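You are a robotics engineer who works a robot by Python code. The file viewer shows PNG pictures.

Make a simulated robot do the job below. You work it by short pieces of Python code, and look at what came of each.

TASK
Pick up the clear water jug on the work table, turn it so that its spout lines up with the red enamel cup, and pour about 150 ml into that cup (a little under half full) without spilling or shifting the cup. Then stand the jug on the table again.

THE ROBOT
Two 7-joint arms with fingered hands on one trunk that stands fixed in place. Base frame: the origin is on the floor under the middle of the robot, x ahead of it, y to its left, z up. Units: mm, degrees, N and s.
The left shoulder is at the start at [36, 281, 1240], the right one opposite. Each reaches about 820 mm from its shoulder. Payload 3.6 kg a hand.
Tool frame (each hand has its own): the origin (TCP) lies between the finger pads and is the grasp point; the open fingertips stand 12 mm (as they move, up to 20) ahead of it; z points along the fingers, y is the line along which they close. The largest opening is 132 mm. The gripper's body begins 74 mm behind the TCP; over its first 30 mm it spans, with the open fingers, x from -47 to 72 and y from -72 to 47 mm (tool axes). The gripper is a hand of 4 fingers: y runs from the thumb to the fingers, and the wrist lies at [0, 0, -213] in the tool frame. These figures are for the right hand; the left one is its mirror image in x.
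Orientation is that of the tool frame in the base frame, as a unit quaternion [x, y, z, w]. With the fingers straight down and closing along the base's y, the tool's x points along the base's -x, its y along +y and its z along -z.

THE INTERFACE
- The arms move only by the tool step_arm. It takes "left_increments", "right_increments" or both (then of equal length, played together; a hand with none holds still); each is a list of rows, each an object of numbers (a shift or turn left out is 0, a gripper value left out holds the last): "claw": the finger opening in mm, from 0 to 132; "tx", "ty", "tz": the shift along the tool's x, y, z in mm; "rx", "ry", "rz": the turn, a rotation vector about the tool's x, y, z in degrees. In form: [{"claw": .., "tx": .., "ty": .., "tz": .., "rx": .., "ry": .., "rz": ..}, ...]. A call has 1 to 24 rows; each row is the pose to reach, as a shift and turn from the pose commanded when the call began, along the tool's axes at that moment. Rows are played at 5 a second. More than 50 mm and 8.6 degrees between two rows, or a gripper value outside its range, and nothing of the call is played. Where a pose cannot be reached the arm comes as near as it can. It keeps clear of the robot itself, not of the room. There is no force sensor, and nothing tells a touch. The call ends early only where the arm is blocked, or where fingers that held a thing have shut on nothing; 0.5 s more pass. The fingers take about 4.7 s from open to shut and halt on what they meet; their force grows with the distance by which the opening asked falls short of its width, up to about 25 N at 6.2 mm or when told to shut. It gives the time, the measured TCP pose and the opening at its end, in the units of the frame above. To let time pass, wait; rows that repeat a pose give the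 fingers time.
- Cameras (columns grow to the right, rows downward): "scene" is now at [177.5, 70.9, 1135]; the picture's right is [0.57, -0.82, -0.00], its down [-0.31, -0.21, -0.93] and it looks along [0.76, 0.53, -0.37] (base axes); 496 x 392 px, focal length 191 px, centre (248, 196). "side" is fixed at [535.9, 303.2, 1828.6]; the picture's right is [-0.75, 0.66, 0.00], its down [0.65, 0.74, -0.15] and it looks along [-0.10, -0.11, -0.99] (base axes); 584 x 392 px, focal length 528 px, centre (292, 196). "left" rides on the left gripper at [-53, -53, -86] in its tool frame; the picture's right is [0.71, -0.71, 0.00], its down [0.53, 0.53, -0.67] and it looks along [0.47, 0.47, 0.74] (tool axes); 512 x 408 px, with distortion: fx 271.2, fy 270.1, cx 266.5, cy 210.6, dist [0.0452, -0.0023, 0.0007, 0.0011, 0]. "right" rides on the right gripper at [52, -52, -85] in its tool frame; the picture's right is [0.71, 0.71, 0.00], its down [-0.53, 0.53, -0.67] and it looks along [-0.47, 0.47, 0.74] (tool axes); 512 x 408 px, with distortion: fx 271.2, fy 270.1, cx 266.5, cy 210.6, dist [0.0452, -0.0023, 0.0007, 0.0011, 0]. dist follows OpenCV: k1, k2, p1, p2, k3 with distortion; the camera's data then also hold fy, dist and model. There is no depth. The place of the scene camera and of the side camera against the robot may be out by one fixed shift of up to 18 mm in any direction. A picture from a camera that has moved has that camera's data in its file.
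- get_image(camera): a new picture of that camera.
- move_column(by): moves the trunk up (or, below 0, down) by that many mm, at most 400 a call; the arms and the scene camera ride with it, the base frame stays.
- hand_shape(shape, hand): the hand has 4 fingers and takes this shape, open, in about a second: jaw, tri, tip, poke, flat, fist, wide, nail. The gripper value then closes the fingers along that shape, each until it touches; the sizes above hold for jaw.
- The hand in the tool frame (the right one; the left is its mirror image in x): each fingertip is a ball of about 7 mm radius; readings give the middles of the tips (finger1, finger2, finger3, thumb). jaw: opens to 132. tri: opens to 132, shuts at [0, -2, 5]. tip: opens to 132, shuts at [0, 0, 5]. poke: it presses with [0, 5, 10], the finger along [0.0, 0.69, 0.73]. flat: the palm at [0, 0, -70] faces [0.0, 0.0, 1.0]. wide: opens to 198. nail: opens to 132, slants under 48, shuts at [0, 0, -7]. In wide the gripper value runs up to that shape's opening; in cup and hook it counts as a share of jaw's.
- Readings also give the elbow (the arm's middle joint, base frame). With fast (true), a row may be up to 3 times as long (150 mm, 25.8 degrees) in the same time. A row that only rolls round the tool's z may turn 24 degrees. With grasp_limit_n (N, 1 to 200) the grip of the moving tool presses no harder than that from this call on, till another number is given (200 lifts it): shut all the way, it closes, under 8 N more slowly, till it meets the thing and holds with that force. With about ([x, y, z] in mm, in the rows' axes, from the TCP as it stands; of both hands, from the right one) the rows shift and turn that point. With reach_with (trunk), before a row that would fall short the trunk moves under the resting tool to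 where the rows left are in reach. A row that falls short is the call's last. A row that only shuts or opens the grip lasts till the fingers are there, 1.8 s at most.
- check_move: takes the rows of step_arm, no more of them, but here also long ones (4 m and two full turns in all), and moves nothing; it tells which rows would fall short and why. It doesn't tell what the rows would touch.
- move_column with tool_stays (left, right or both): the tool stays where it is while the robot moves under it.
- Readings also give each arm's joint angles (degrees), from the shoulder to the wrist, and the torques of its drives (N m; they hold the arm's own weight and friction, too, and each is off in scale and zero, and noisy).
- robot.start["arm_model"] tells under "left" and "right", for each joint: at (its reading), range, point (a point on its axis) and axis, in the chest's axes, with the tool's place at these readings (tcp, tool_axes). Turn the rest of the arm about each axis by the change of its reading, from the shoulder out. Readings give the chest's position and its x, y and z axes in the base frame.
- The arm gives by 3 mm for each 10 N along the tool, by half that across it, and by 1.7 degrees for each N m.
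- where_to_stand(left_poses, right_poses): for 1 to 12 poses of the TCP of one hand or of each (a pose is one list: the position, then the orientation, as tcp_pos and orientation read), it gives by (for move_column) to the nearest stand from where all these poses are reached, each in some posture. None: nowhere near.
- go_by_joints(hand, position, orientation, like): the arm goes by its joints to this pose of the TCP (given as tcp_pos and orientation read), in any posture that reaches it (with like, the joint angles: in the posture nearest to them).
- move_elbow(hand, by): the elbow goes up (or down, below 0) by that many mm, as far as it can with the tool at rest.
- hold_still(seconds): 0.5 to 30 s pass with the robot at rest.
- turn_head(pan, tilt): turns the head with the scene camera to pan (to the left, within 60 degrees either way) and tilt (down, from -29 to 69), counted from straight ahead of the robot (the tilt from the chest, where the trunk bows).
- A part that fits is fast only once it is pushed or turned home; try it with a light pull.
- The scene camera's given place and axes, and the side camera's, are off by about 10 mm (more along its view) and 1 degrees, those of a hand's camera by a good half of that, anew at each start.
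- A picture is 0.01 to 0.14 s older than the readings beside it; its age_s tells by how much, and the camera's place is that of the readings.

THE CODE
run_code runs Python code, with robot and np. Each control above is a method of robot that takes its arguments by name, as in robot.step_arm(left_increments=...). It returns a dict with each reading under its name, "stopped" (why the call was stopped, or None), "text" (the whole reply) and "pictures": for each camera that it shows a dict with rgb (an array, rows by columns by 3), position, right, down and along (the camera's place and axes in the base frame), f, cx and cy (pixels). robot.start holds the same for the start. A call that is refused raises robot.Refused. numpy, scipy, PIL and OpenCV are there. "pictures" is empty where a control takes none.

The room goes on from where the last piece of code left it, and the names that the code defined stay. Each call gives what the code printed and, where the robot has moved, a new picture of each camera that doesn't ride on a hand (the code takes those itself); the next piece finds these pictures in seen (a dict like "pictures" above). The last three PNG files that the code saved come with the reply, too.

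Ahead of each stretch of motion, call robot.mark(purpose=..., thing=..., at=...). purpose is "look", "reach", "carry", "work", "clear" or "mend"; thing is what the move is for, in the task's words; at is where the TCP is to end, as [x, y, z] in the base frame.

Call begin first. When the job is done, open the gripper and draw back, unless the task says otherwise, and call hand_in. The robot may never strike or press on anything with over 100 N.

Request:
begin()

```text
The code runs in /workdir/runs/start0.
time: 0.0
left_tcp_pos: [326.1, 411.2, 1187.4]
left_orientation: [0.0, 1.0, -0.001, 0.0]
left_width: 131.6
left_shape: jaw
left_fingertips: [[-72.8, 0.3, 5.0], [0.2, 72.9, 4.3], [73.3, -0.5, 5.2], [-0.3, -72.7, 5.5]]
left_joint angles: [44.5, 90.5, -12.5, 118.8, -70.4, 112.7, -44.3]
left_joint torques: [7.35, 8.95, 5.12, -1.26, 0.05, -0.03, -0.02]
left_elbow: [121.5, 578.4, 1279.9]
right_tcp_pos: [419.3, 3.1, 1192.5]
right_orientation: [0.0, 1.0, 0.0, -0.001]
right_width: 131.5
right_shape: jaw
right_fingertips: [[71.9, 0.0, 4.3], [-0.3, 72.2, 4.8], [-71.8, -0.1, 4.4], [-0.2, -72.5, 5.0]]
right_joint angles: [95.8, 20.5, -52.0, 81.6, 93.2, -111.6, -8.1]
right_joint torques: [12.98, 4.02, 5.51, -0.28, -0.02, -0.02, -0.11]
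right_elbow: [350.6, -258.9, 1298.3]
trunk travel left (down, up): [-511.0, 165.0]
chest position: [2.7, 0.6, 1232.9]
chest axes: [[1.0, 0.0004, -0.0092], [-0.0004, 1.0, -0.0001], [0.0092, 0.0001, 1.0]]
head pan, tilt: [35.0, 21.9]
at 0 s; pictures: scene, side
```

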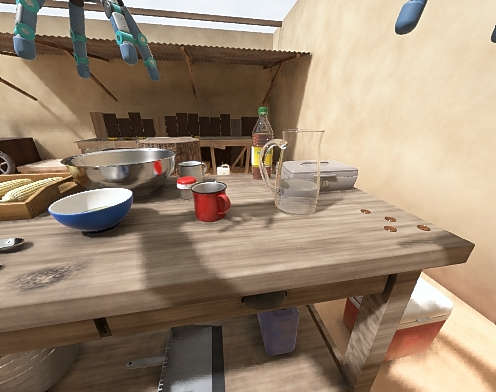

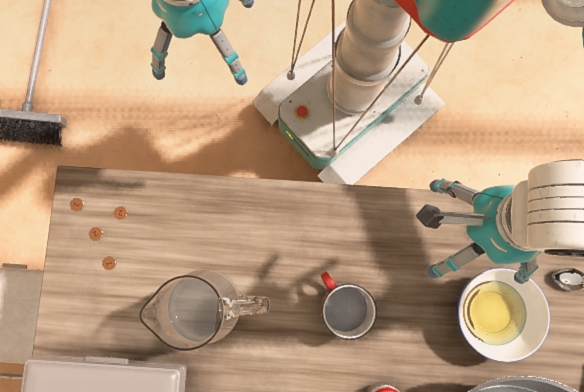

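```python
from PIL import Image
import json
S=robot.start
print(S.keys())
for k,p in S['pictures'].items():
    print(k,{a:(np.round(b,4) if not isinstance(b,(str,)) else b) for a,b in p.items() if a!='rgb'})
print(json.dumps(S['arm_model'],default=str))
def save(p,name,box=None,s=3):
    im=Image.fromarray(p['rgb'] if isinstance(p,dict) else p)
    if box: im=im.crop(box)
    im=im.resize((int(im.width*s),int(im.height*s)),Image.LANCZOS); im.save(name)
save(S['pictures']['scene'],'a.png',(160,90,380,250),5)
save(S['pictures']['side'],'b.png',(120,240,400,392),4)
r=robot.get_image(camera='left'); print(r.keys()); 
L=r['pictures']['left']; R=robot.get_image(camera='right')['pictures']['right']
save(np.hstack([L['rgb'],R['rgb']]),'c.png',s=1.6)
```

```text
dict_keys(['stopped', 'text', 'time', 'left_tcp_pos', 'left_orientation', 'left_width', 'left_shape', 'left_fingertips', 'left_joint angles', 'left_joint torques', 'left_elbow', 'right_tcp_pos', 'right_orientation', 'right_width', 'right_shape', 'right_fingertips', 'right_joint angles', 'right_joint torques', 'right_elbow', 'trunk travel left (down, up)', 'chest position', 'chest axes', 'head pan, tilt', 'pictures', 'arm_model'])
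scene {'position': array([ 177.5,   70.9, 1135. ]), 'right': array([ 5.732e-01, -8.194e-01, -4.000e-04]), 'down': array([-0.306 , -0.2136, -0.9278]), 'along': array([ 0.7601,  0.532 , -0.3732]), 'f': np.float64(191.4), 'cx': np.float64(248.0), 'cy': np.float64(196.0), 'age_s': np.float64(0.02)}
right {'position': array([ 366.9,  -47.8, 1276.8]), 'right': array([-7.071e-01,  7.071e-01,  3.000e-04]), 'down': array([0.5267, 0.5265, 0.6675]), 'along': array([ 0.4718,  0.4721, -0.7446]), 'f': np.float64(271.2), 'cx': np.float64(266.5), 'cy': np.float64(210.6), 'fy': np.float64(270.1), 'dist': array([ 0.0452, -0.0023,  0.0007,  0.0011,  0.    ]), 'model': 'radial', 'age_s': np.float64(0.02)}
left {'position': array([ 380.3,  358.6, 1272.2]), 'right': array([-0.7064, -0.7078,  0.0013]), 'down': array([-0.5262,  0.5264,  0.6679]), 'along': array([-0.4734,  0.4711, -0.7442]), 'f': np.float64(271.2), 'cx': np.float64(266.5), 'cy': np.float64(210.6), 'fy': np.float64(270.1), 'dist': array([ 0.0452, -0.0023,  0.0007,  0.0011,  0.    ]), 'model': 'radial', 'age_s': np.float64(0.02)}
side {'position': array([ 535.9,  303.2, 1828.6]), 'right': array([-0.7521,  0.659 ,  0.    ]), 'down': array([ 0.6519,  0.744 , -0.1465]), 'along': array([-0.0966, -0.1102, -0.9892]), 'f': np.float64(527.8), 'cx': np.float64(292.0), 'cy': np.float64(196.0), 'age_s': np.float64(0.072)}
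{"left": {"at": [44.47, 90.5, -12.49, 118.76, -70.42, 112.68, -44.27], "range": [[-66.0, 170.0], [-23.0, 147.0], [-147.0, 147.0], [2.0, 144.0], [-164.0, 164.0], [-115.0, 115.0], [-172.0, 172.0]], "point": [[19.0, 214.5, 1.5], [33.1, 280.8, 7.0], [51.9, 372.2, 15.2], [120.4, 578.9, 48.7], [196.4, 539.9, 94.0], [321.9, 410.6, 170.6], [322.4, 410.6, 115.6]], "axis": [[0.0002, -0.9553, -0.2956], [0.7131, -0.2071, 0.6698], [-0.2011, -0.9757, -0.0875], [0.5015, -0.0259, -0.8648], [-0.6408, 0.6604, -0.3914], [0.7156, 0.6984, 0.0067], [-0.0093, -0.0001, 1.0]], "slides": [false, false, false, false, false, false, false], "tcp": [323.9, 410.6, -42.2], "tool_axes": [[-1.0, -0.0005, -0.0093], [-0.0005, 1.0, 0.0001], [0.0093, 0.0001, -1.0]]}, "right": {"at": [95.84, 20.49, -52.0, 81.62, 93.24, -111.64, -8.1], "range": [[-66.0, 170.0], [-23.0, 147.0], [-147.0, 147.0], [2.0, 144.0], [-164.0, 164.0], [-115.0, 115.0], [-172.0, 172.0]], "point": [[19.0, -214.7, 1.5], [39.0, -276.1, 22.7], [131.9, -278.5, 33.4], [348.3, -256.7, 68.9], [388.8, -176.6, 104.8], [413.7, 3.6, 177.3], [414.2, 3.6, 122.3]], "axis": [[-0.0002, -0.9554, 0.2955], [0.1026, -0.2939, -0.9503], [0.9931, -0.025, 0.1149], [-0.1163, -0.3566, 0.927], [0.1272, 0.9203, 0.37], [0.99, -0.1405, 0.0091], [0.0092, 0.0, -1.0]], "slides": [false, false, false, false, false, false, false], "tcp": [415.6, 3.6, -35.6], "tool_axes": [[-1.0, -0.0004, -0.0092], [-0.0004, 1.0, 0.0], [0.0092, 0.0, -1.0]]}}
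dict_keys(['stopped', 'text', 'taken', 'pictures'])
at 0 s; pictures: a.png, b.png, c.png
```

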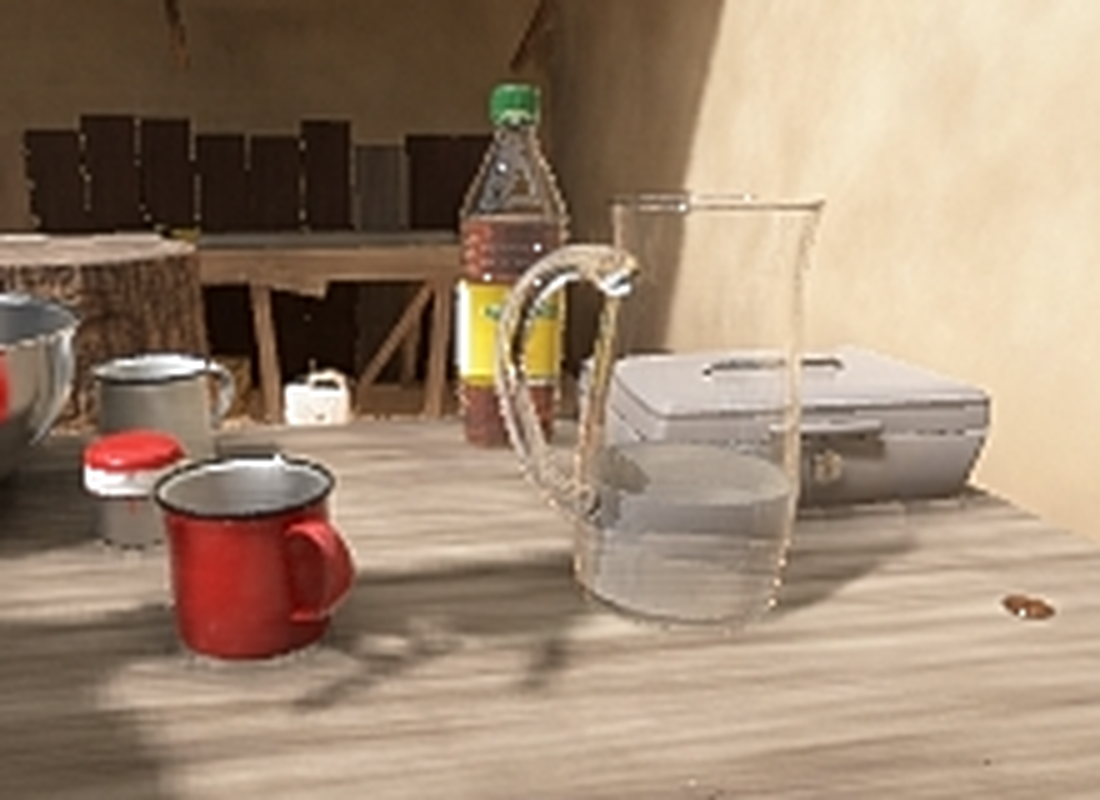

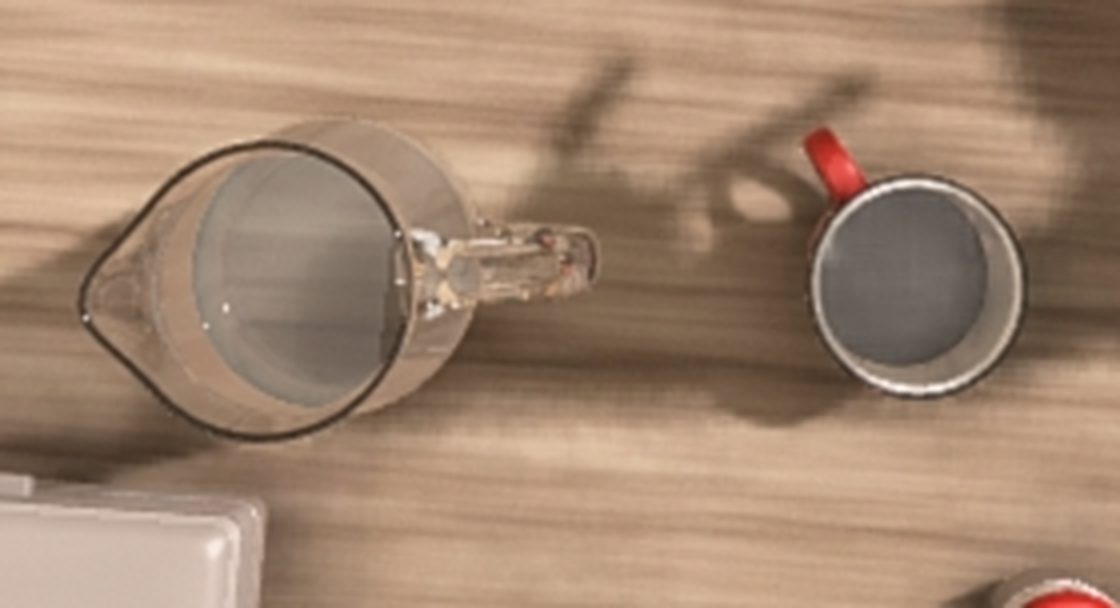

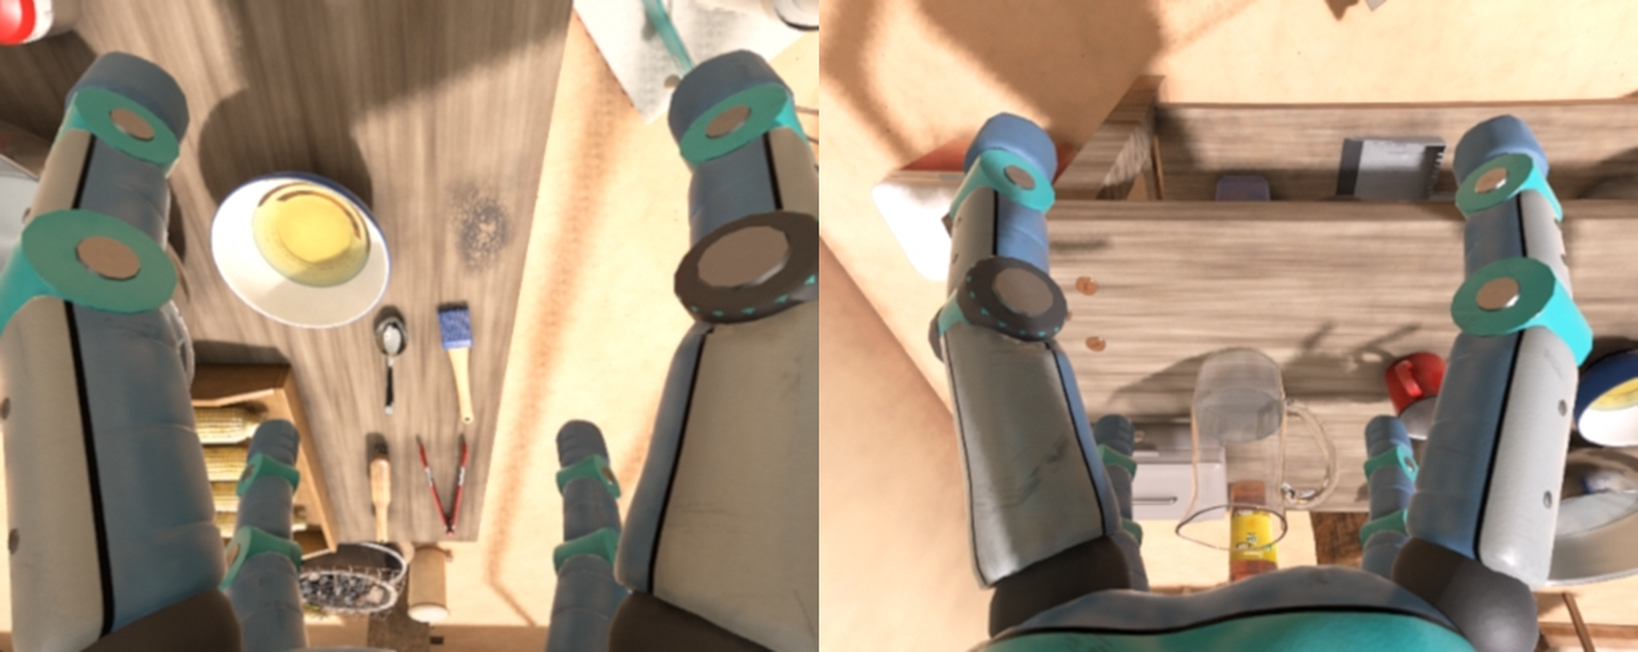

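```python
import cv2
from PIL import ImageDraw
from scipy.spatial.transform import Rotation as Rot
def ray(p,u,v):
    fy=p.get('fy',p['f'])
    if p.get('dist') is not None:
        K=np.array([[p['f'],0,p['cx']],[0,fy,p['cy']],[0,0,1]])
        x,y=cv2.undistortPoints(np.array([[[u,v]]],float),K,np.array(p['dist'],float))[0,0]
    else: x,y=(u-p['cx'])/p['f'],(v-p['cy'])/fy
    d=np.array(p['along'])+x*np.array(p['right'])+y*np.array(p['down'])
    return np.array(p['position'],float),d/np.linalg.norm(d)
def proj(p,P):
    P=np.atleast_2d(P)-np.array(p['position'])
    x=P@np.array(p['right']);y=P@np.array(p['down']);z=P@np.array(p['along'])
    x=x/z;y=y/z
    if p.get('dist') is not None:
        k1,k2,p1,p2,k3=p['dist'];r2=x*x+y*y;k=1+k1*r2+k2*r2**2+k3*r2**3
        x,y=x*k+2*p1*x*y+p2*(r2+2*x*x),y*k+p1*(r2+2*y*y)+2*p2*x*y
    return np.c_[p['cx']+p['f']*x,p['cy']+p.get('fy',p['f'])*y]
def tri(*obs):
    A=np.zeros((3,3));b=np.zeros(3);rs=[ray(*o) for o in obs]
    for o,d in rs:
        M=np.eye(3)-np.outer(d,d);A+=M;b+=M@o
    X=np.linalg.solve(A,b)
    return X,[round(float(np.linalg.norm(np.cross(X-o,d))),1) for o,d in rs]
def onz(p,u,v,z):
    o,d=ray(p,u,v);return o+d*(z-o[2])/d[2]
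def grid(p,name,box,s=6,step=10,curves=None):
    im=Image.fromarray(p['rgb']).crop(box);im=im.resize((im.width*s,im.height*s),Image.BICUBIC)
    d=ImageDraw.Draw(im)
    if step:
      for u in range((box[0]//step+1)*step,box[2],step):
        x=(u-box[0]+.5)*s;d.line([(x,0),(x,8)],fill='blue');d.text((x-8,10),str(u),fill='blue')
        for v in range((box[1]//step+1)*step,box[3],step):
            y=(v-box[1]+.5)*s;d.ellipse([x-1,y-1,x+1,y+1],fill='blue')
      for v in range((box[1]//step+1)*step,box[3],step):
        y=(v-box[1]+.5)*s;d.text((2,y-5),str(v),fill='blue')
    for c in (curves or []):
        q=proj(p,c);q=(q-np.array(box[:2])+.5)*s
        for x,y in q: d.ellipse([x-1,y-1,x+1,y+1],fill=(0,255,0))
    if name: im.save(name)
    return im
P0=S['pictures']
grid(P0['scene'],'a.png',(180,115,340,235),8)
grid(P0['side'],'b.png',(130,255,390,360),6)
grid(P0['right'],'c.png',(210,200,400,355),7)
```

```text
at 0 s; pictures: a.png, b.png, c.png
```

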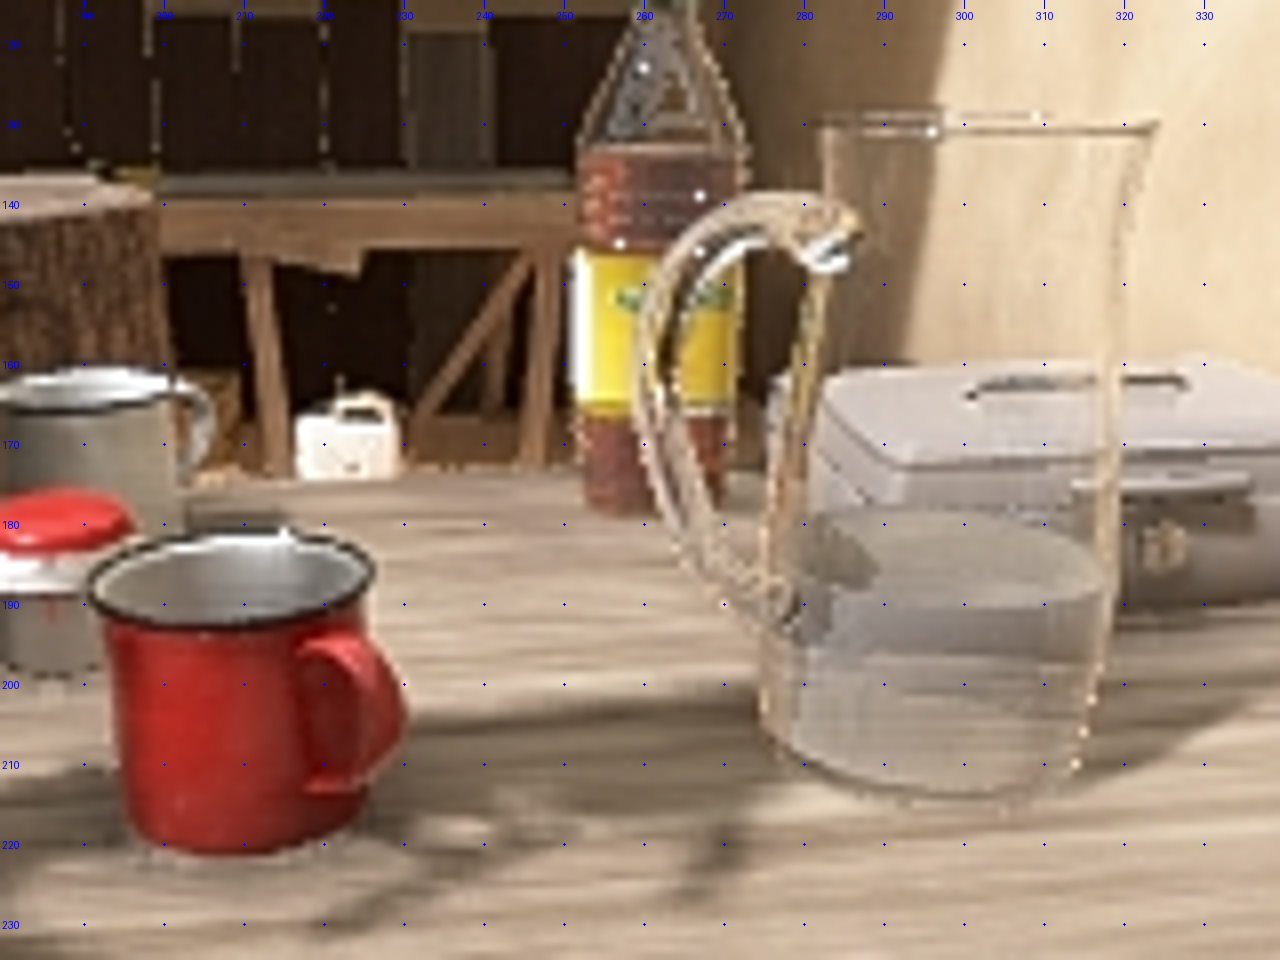

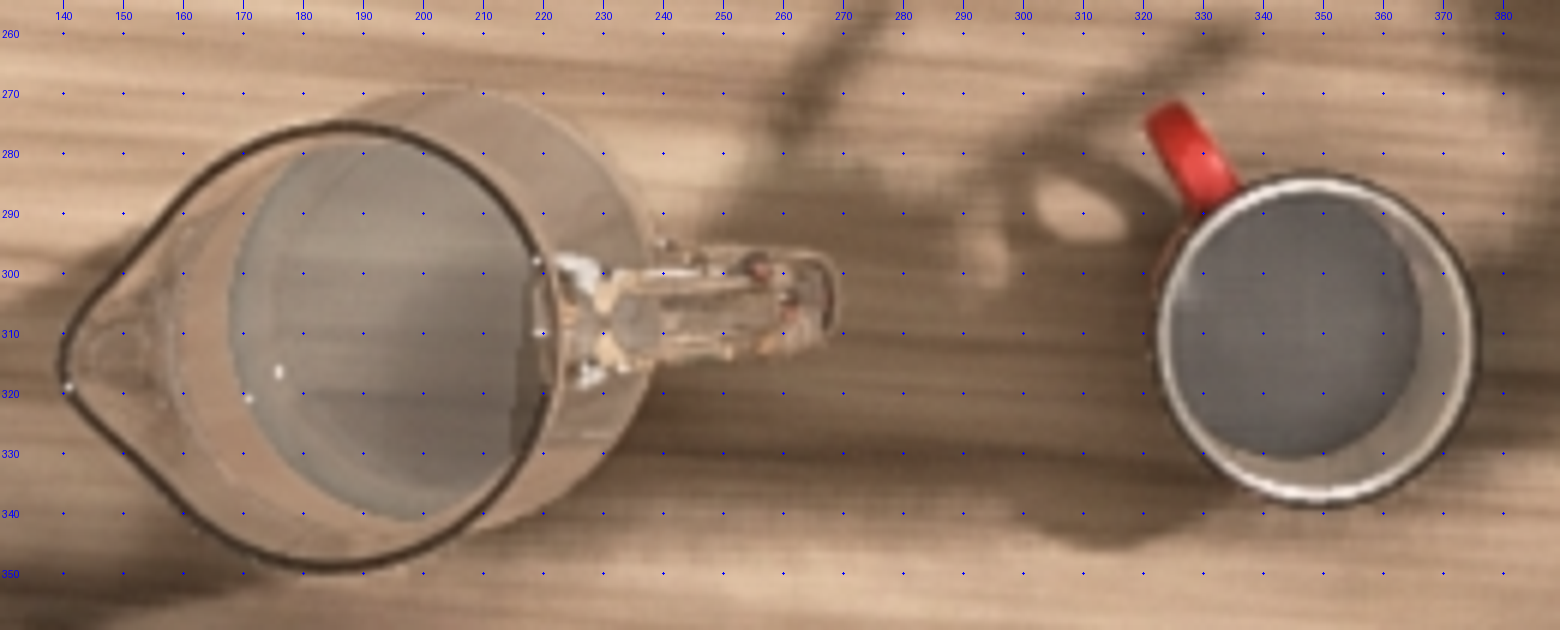

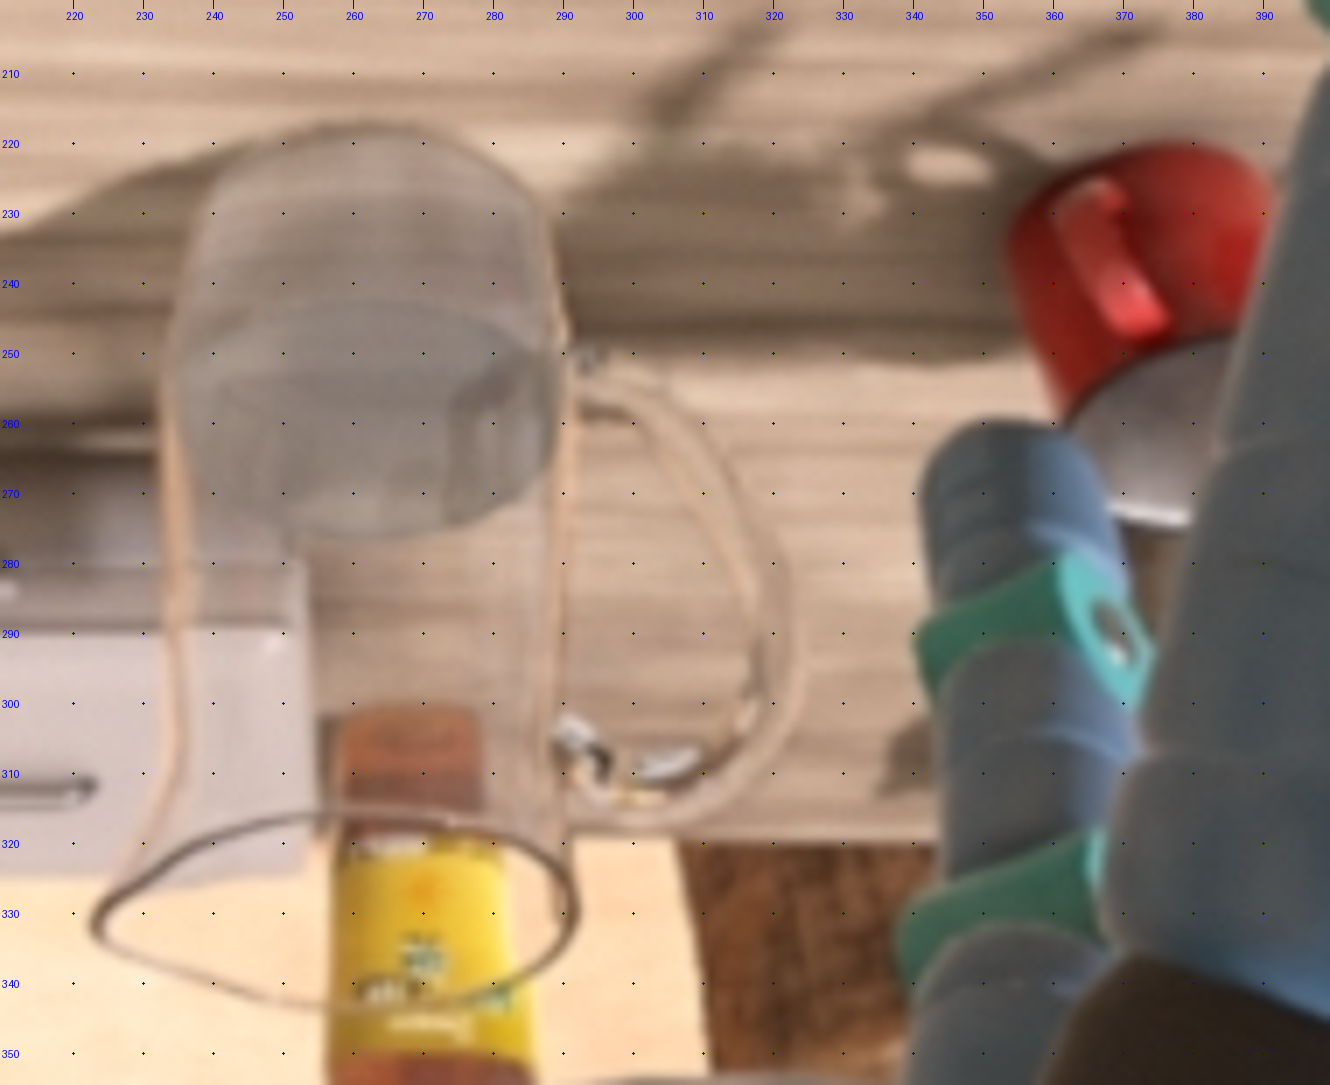

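```python
sc,sd,rh,lh=P0['scene'],P0['side'],P0['right'],P0['left']
print('spout',tri((sc,324,129.7),(sd,139.5,315),(rh,223,332)))
print('rimc',tri((sc,301,130),(sd,185.3,312),(rh,262,330)))
print('cup rim',tri((sc,208.5,187),(sd,348.7,311.3)))
grid(sc,'a.png',(340,195,490,275),8)
grid(sd,'b.png',(40,155,150,280),8)
grid(rh,'c.png',(130,110,230,230),8)
```

```text
spout (array([ 721.71587568,  208.28339283, 1097.98093974]), [11.4, 5.3, 13.7])
rimc (array([ 672.33253938,  247.76243947, 1098.18195903]), [12.5, 5.8, 13.5])
cup rim (array([501.48792199, 411.40088166, 974.09671646]), [7.2, 7.2])
at 0 s; pictures: a.png, b.png, c.png
```

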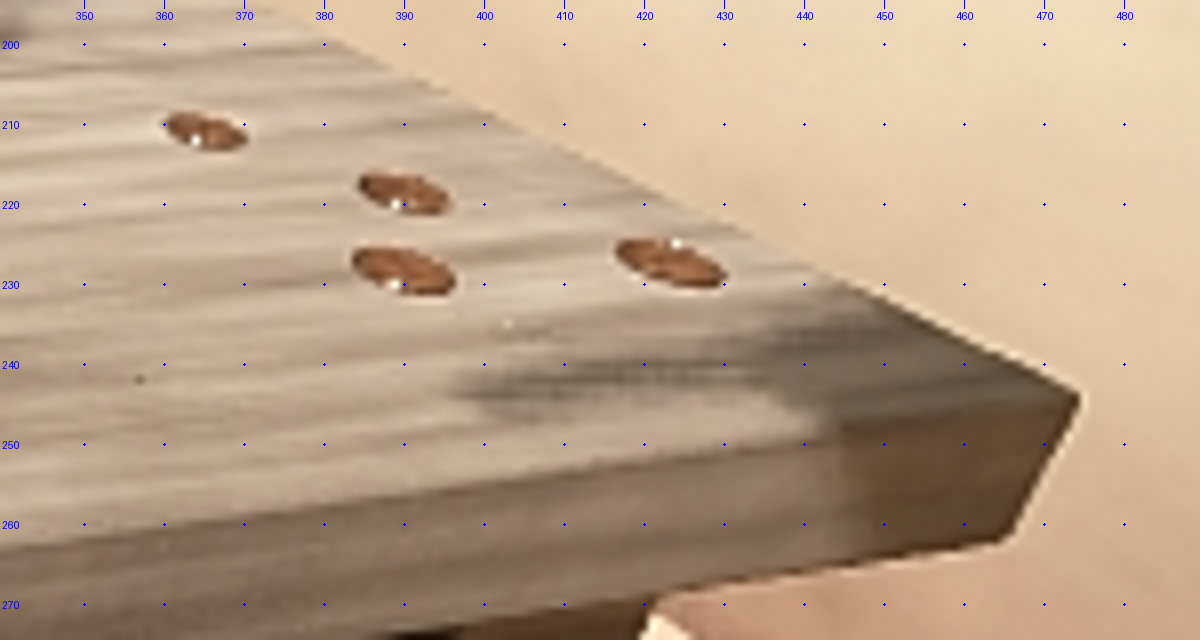

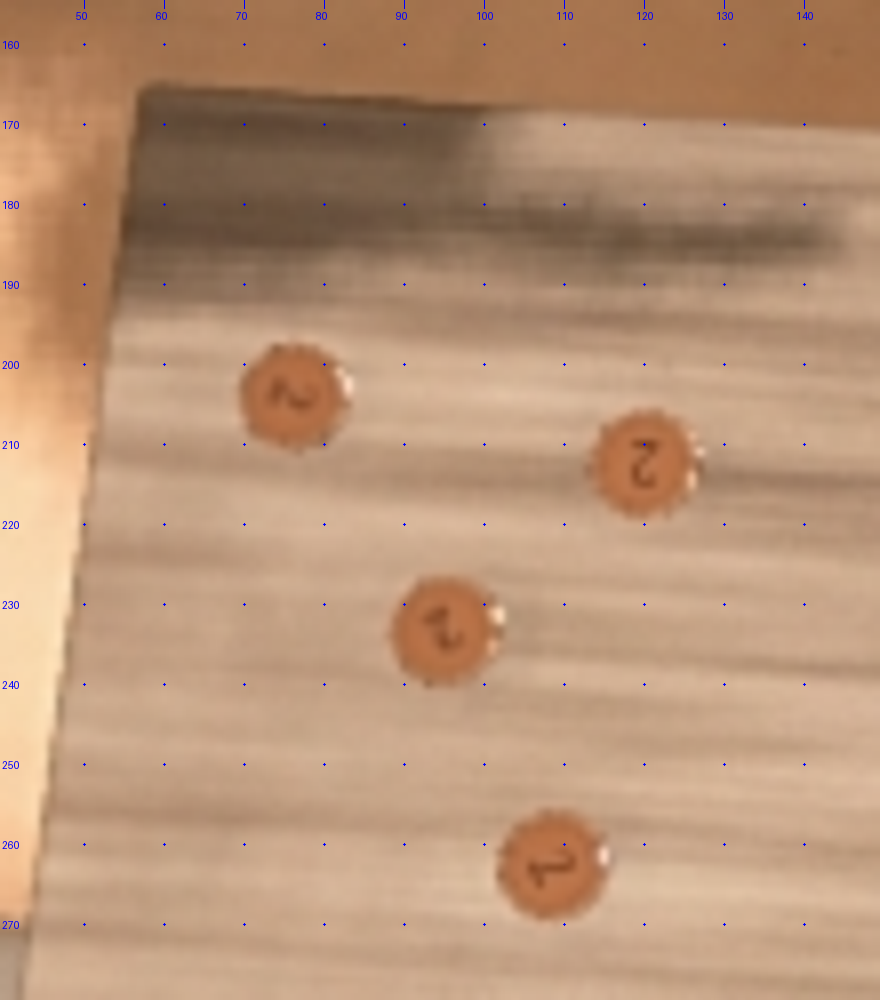

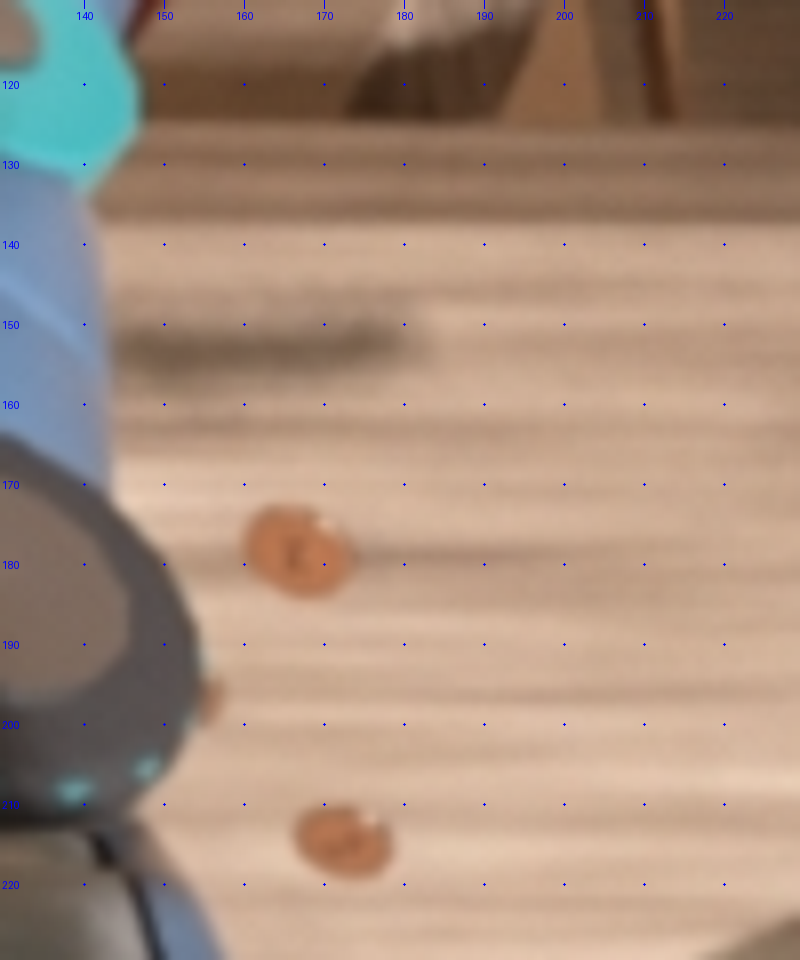

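```python
def tipsW(r,h):
    Rm=Rot.from_quat(r[h+'_orientation']).as_matrix()
    return np.array(r[h+'_tcp_pos'])+np.array(r[h+'_fingertips'])@Rm.T
TL,TR=tipsW(S,'left'),tipsW(S,'right')
print(TL,TR)
for n,p in (('sc',sc),('sd',sd),('rh',rh),('lh',lh)): print(n,proj(p,TL).round(1),proj(p,TR).round(1))
a=grid(sc,None,(0,20,180,100),6,curves=[TL]);b=grid(sc,None,(380,0,496,60),6,curves=[TR])
im=Image.new('RGB',(1080,840));im.paste(a,(0,0));im.paste(b,(0,480));im.save('a.png')
a=grid(sd,None,(140,40,260,100),7,curves=[TR]);b=grid(sd,None,(410,160,584,370),5,curves=[TL])
im=Image.new('RGB',(900,1470));im.paste(a,(0,0));im.paste(b,(0,420));im.save('b.png')
grid(lh,'c.png',(0,0,340,290),4,step=20)
```

```text
[[ 398.9         411.48999941 1182.39941   ]
 [ 325.9         484.09125421 1182.95420875]
 [ 252.8         410.68960101 1182.2010104 ]
 [ 326.4         338.48914541 1182.04541085]] [[ 347.39154381    3.1        1188.34380846]
 [ 419.59039941   75.3        1187.6994096 ]
 [ 491.09105641    3.         1187.95640894]
 [ 419.48999961  -69.4        1187.49961   ]]
sc [[160.2  89.6]
 [ 93.8  87.7]
 [ 43.7  74.9]
 [140.3  78.3]] [[648.1 -31.6]
 [403.2  53.7]
 [494.9  59. ]
 [789.2  -2. ]]
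sd [[435.7 266.8]
 [520.9 272.2]
 [520.7 188. ]
 [437.5 183.4]] [[248.8   1.4]
 [242.6  76.7]
 [162.9  71.2]
 [170.5  -3.3]]
rh [[555.  396.7]
 [665.2 402.7]
 [798.8 365.7]
 [645.8 359.5]] [[438.8  64.2]
 [357.7 271. ]
 [171.2 270.7]
 [ 86.2  62.5]]
lh [[ 96.7  70.7]
 [175.4 273.7]
 [362.2 272.4]
 [441.9  68.8]] [[-675.5  988.5]
 [-371.6 1049.2]
 [ -80.6  816. ]
 [-301.   835.5]]
at 0 s; pictures: a.png, b.png, c.png
```

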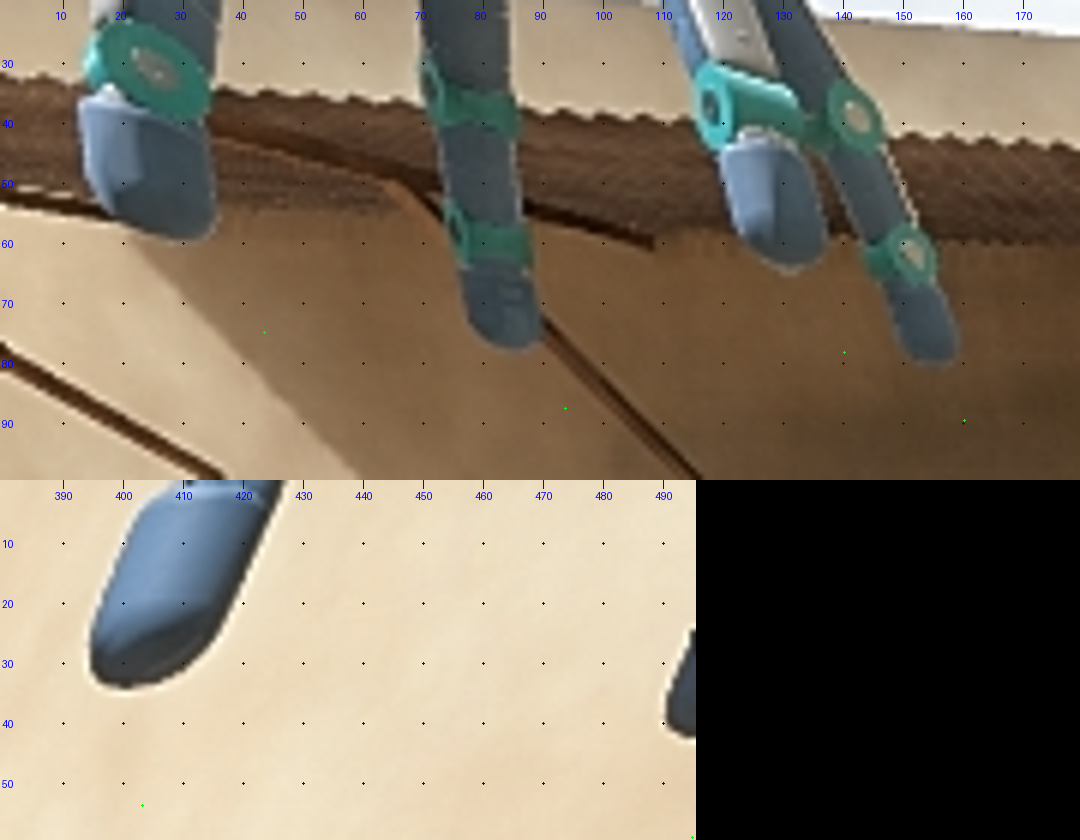

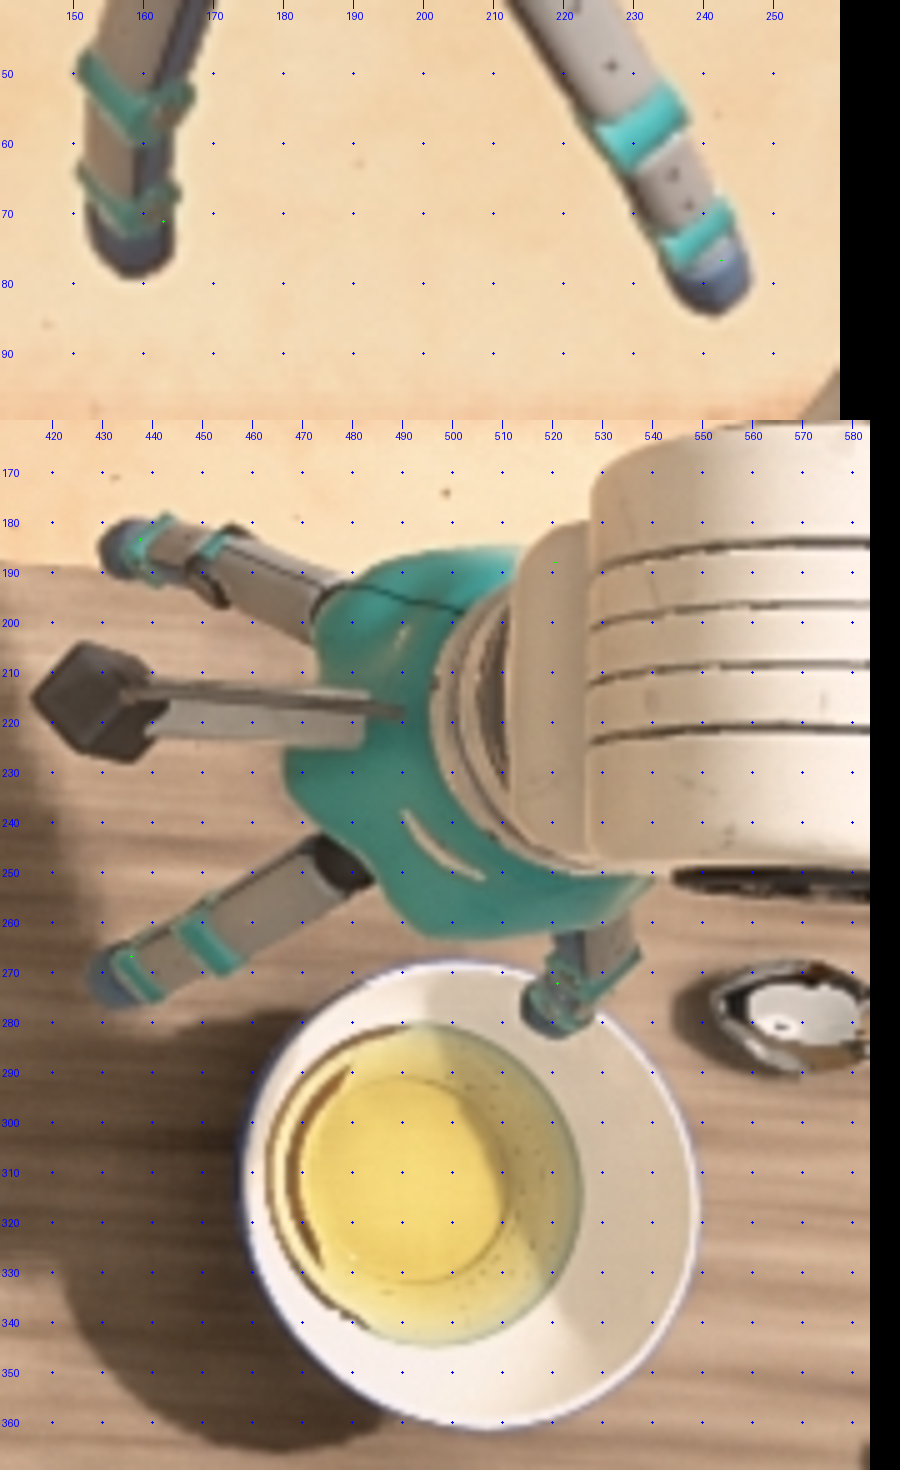

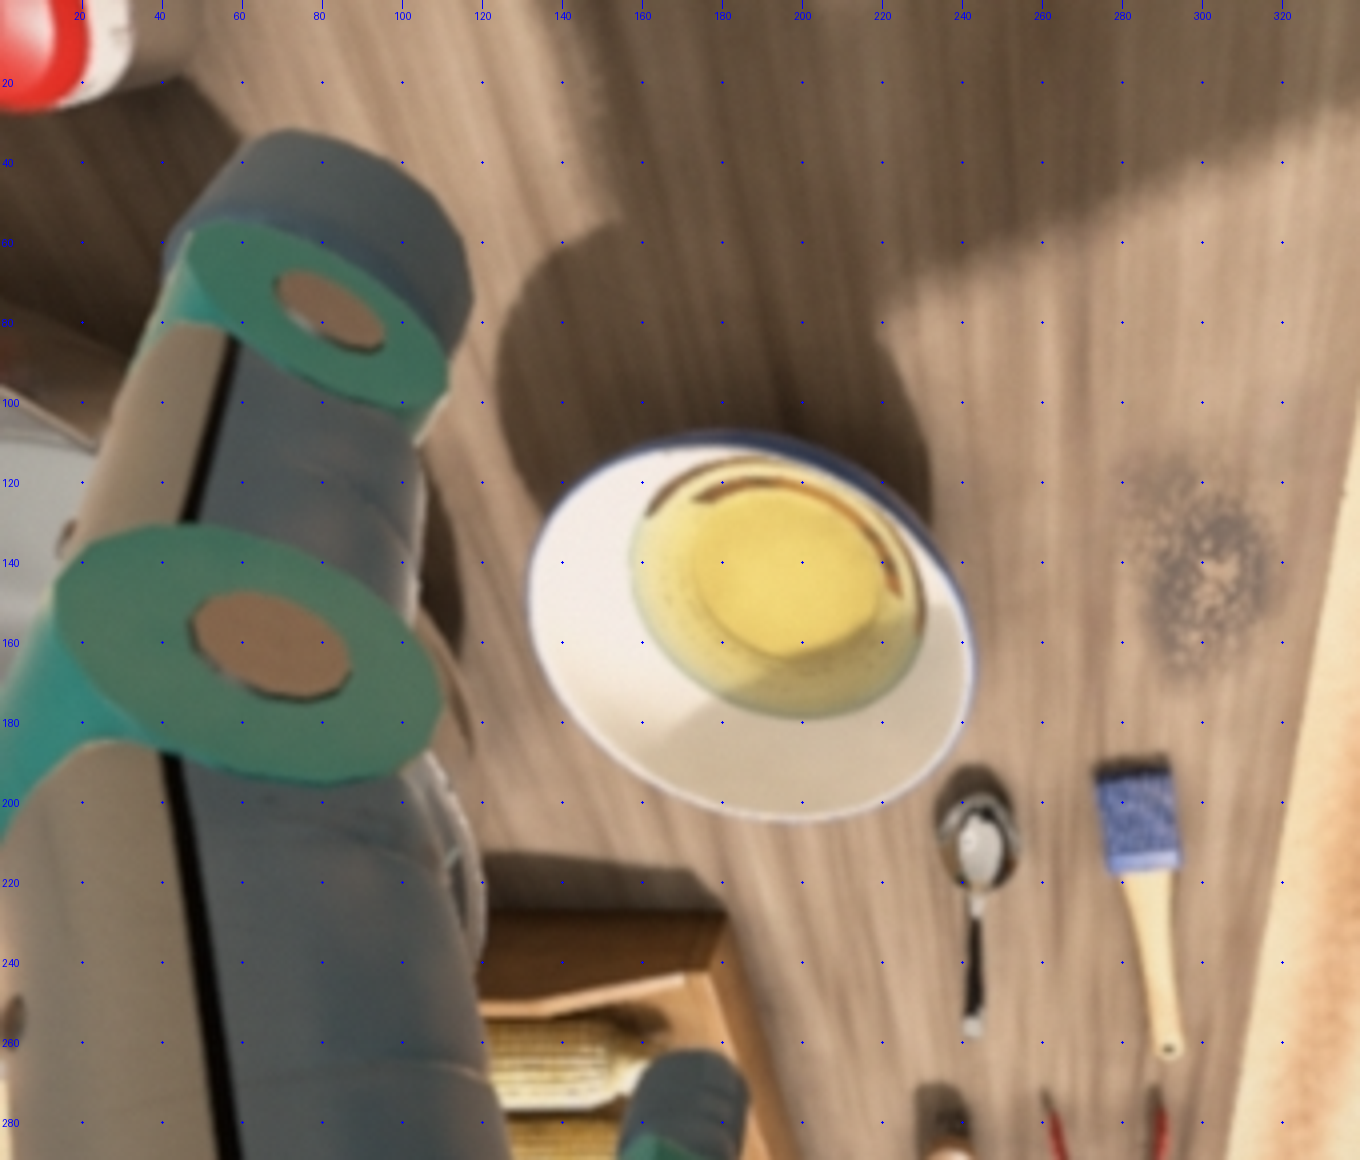

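```python
from scipy.optimize import least_squares
def adj(p,x):
    # x: shift and turn in the camera's own axes
    q=dict(p);A=np.c_[p['right'],p['down'],p['along']];B=A@Rot.from_rotvec(np.radians(x[3:6])).as_matrix()
    q['position']=np.array(p['position'])+A@x[:3];q['right'],q['down'],q['along']=B.T
    return q
known=[(0,TL[0],154.5,75.5),(0,TL[1],84,72),(0,TL[2],28,52),(0,TL[3],131,58.5),(0,TR[1],403,26),(0,TR[2],498,35),
(1,TL[0],433,271),(1,TL[1],520,277),(1,TL[3],435,185.5),(1,TR[1],241,79),(1,TR[2],158.5,73.5),
(2,TR[1],354,270),(3,TL[1],174,273)]
free=[[(0,365.2,211),(1,108.5,262.5),(2,172.3,214.7)],[(0,390,228.3),(1,120,212.5),(2,166.8,178.4)],[(0,390,218.7),(1,95.2,233.2)],[(0,423.3,227.3),(1,76.3,203.8)],
[(0,474.5,244),(1,57,165)],
[(0,324,129.7),(1,139.7,315),(2,223.3,332)],[(0,208.5,187),(1,348.7,311.3)]]
cams0=[sc,sd,rh,lh]
X0=[tri(*[(cams0[c],u,v) for c,u,v in f])[0] for f in free]
# circles: (cam,u,v) lists
circ={'jrim':[(1,186,275.3),(1,200,277.8),(1,210,284.5),(1,222,309),(1,219.5,322),(1,210,336.8),(1,200,344.8),(1,184,349),(2,261,316),(2,280,319.7),(2,291.7,330),(2,280,340.5),(2,263,343.6)],
'bowl':[(1,457.5,313),(1,501,267.3),(1,549.6,317),(1,507,361.3),(3,131,148),(3,197,205.2),(3,243.3,166),(3,178,110)],
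'crim':[(0,191,188),(0,208,192.8),(0,226,186),(0,210,181),(1,322.3,310),(1,348,283.5),(1,375.7,311),(1,349,338.7),(2,361.5,259.5),(2,370,252),(2,384,247.6)],
'water':[(1,167.5,306),(1,171,289),(1,171,322),(1,180,334.3),(1,198,341),(2,262,242.5),(2,262,277),(2,235,259),(2,289,259),(0,297,178.3),(0,298,190.7),(0,317.3,185.5)]}
C0={'jrim':[672,248,1098,50],'bowl':[340,600,950,80],'crim':[501,411,974,42],'water':[672,248,970,52]}
def res(x):
    cs=[adj(cams0[i],x[6*i:6*i+6]) for i in range(4)];r=[]
    for i in range(4):
        sp,sa=(15,1) if i<2 else (4,.5)
        r+=list(x[6*i:6*i+3]/sp)+list(x[6*i+3:6*i+6]/sa)
    for c,X,u,v in known: r+=list((proj(cs[c],X)[0]-[u,v])/(1.5 if c<2 else 4))
    k=24
    for f in free:
        for c,u,v in f: r+=list((proj(cs[c],x[k:k+3])[0]-[u,v])/.5)
        k+=3
    zs=x[24:24+15].reshape(5,3)[:,2]+np.array([0,0,0,0,2]);r+=list((zs-zs.mean())/.7)
    for n in circ:
        cx,cy,cz,cr=x[k:k+4];k+=4
        for c,u,v in circ[n]:
            g=lambda u,v:np.hypot(*(onz(cs[c],u,v,cz)[:2]-[cx,cy]))-cr
            e=g(u,v);gr=np.hypot(g(u+.1,v)-e,g(u,v+.1)-e)*10
            r.append(e/gr/.5)
    return np.array(r)
x0=np.r_[np.zeros(24),np.ravel(X0),np.ravel([C0[n] for n in circ])]
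o=least_squares(res,x0,loss='soft_l1');x=o.x
np.set_printoptions(precision=1,suppress=True,linewidth=150)
print(o.cost,x[:24].reshape(4,6),x[24:24+3*len(free)].reshape(-1,3),dict(zip(circ,x[24+3*len(free):].reshape(-1,4))),sep='\n')
print(res(x))
CAL=dict(zip(['scene','side','right','left'],x[:24].reshape(4,6)))
```

```text
19.38079985969597
[[  7.5  17.4   8.6  -0.    0.1  -0.4]
 [  1.   -1.8   4.5   0.2   0.2   0. ]
 [ -3.   -3.7 -20.7  -0.    0.2  -0.2]
 [  0.7   0.1  -0.7   0.2  -0.1  -0. ]]
[[ 759.4   71.5  881.6]
 [ 688.4   14.9  881.7]
 [ 744.9   15.1  881.7]
 [ 737.8  -49.1  881.9]
 [ 720.7 -129.3  879.7]
 [ 721.5  205.8 1090.1]
 [ 499.4  406.4  956.2]]
{'jrim': array([ 671.7,  243.6, 1091.8,   48.7]), 'bowl': array([313. , 575.7, 950.1,  74.6]), 'crim': array([499. , 405.8, 957.6,  43.3]), 'water': array([673.2, 243.5, 950.9,  55. ])}
[ 0.5  1.2  0.6 -0.   0.1 -0.4  0.1 -0.1  0.3  0.2  0.2  0.  -0.7 -0.9 -5.2 -0.   0.3 -0.5  0.2  0.  -0.2  0.4 -0.1 -0.  -0.6  0.   0.5  0.2  0.3
  0.2 -0.5 -0.2  0.1 -0.   0.6 -0.   0.7 -0.2 -0.2 -0.7  0.4  0.8 -1.   0.3  0.5  0.3 -1.  -0.1  0.2  0.3  0.2 -0.1 -0.1 -0.1  0.3  0.1 -0.3  0.
 -0.1 -0.4 -0.1  0.2 -0.1  0.  -0.1 -0.1 -0.3  0.5 -0.2 -0.1  0.1 -0.1  0.1  0.1 -1.7  0.7 -0.3 -0.4 -0.1  0.4  0.4  0.   0.3  0.  -0.1 -0.1  0.
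  0.2 -0.  -0.2  0.3 -0.1  1.6 -0.1 -1.3 -0.1  0.9 -0.1 -1.2  0.2 -0.8 -0.3  0.1 -0.1  0.  -0.  -0.1  0.2 -0.1  0.1 -0.3  0.2 -0.2  0.7 -0.7  0.3
 -0.1  0.2  0.6  0.2 -0.3  0.3  3.1 -0.5  0.5 -0.3 -0.3  1.  -1.7 -0.1 -0.7  1.  -0.7]
at 0 s; pictures: none, as the robot has not moved
```

```python
def cal(p,n): return adj(p,CAL[n])
def sph(P,r=7):
    g=np.random.default_rng(0).normal(size=(300,3));return P+r*g/np.linalg.norm(g,axis=1)[:,None]
def circle(cx,cy,z,r,n=90):
    t=np.linspace(0,2*np.pi,n);return np.c_[cx+r*np.cos(t),cy+r*np.sin(t),z+0*t]
grid(cal(rh,'right'),'a.png',(0,0,512,408),3,step=20,curves=[sph(t) for t in TR])
grid(cal(lh,'left'),'b.png',(0,0,512,408),3,step=20,curves=[sph(t) for t in TL])
```

```text
at 0 s; pictures: a.png, b.png
```

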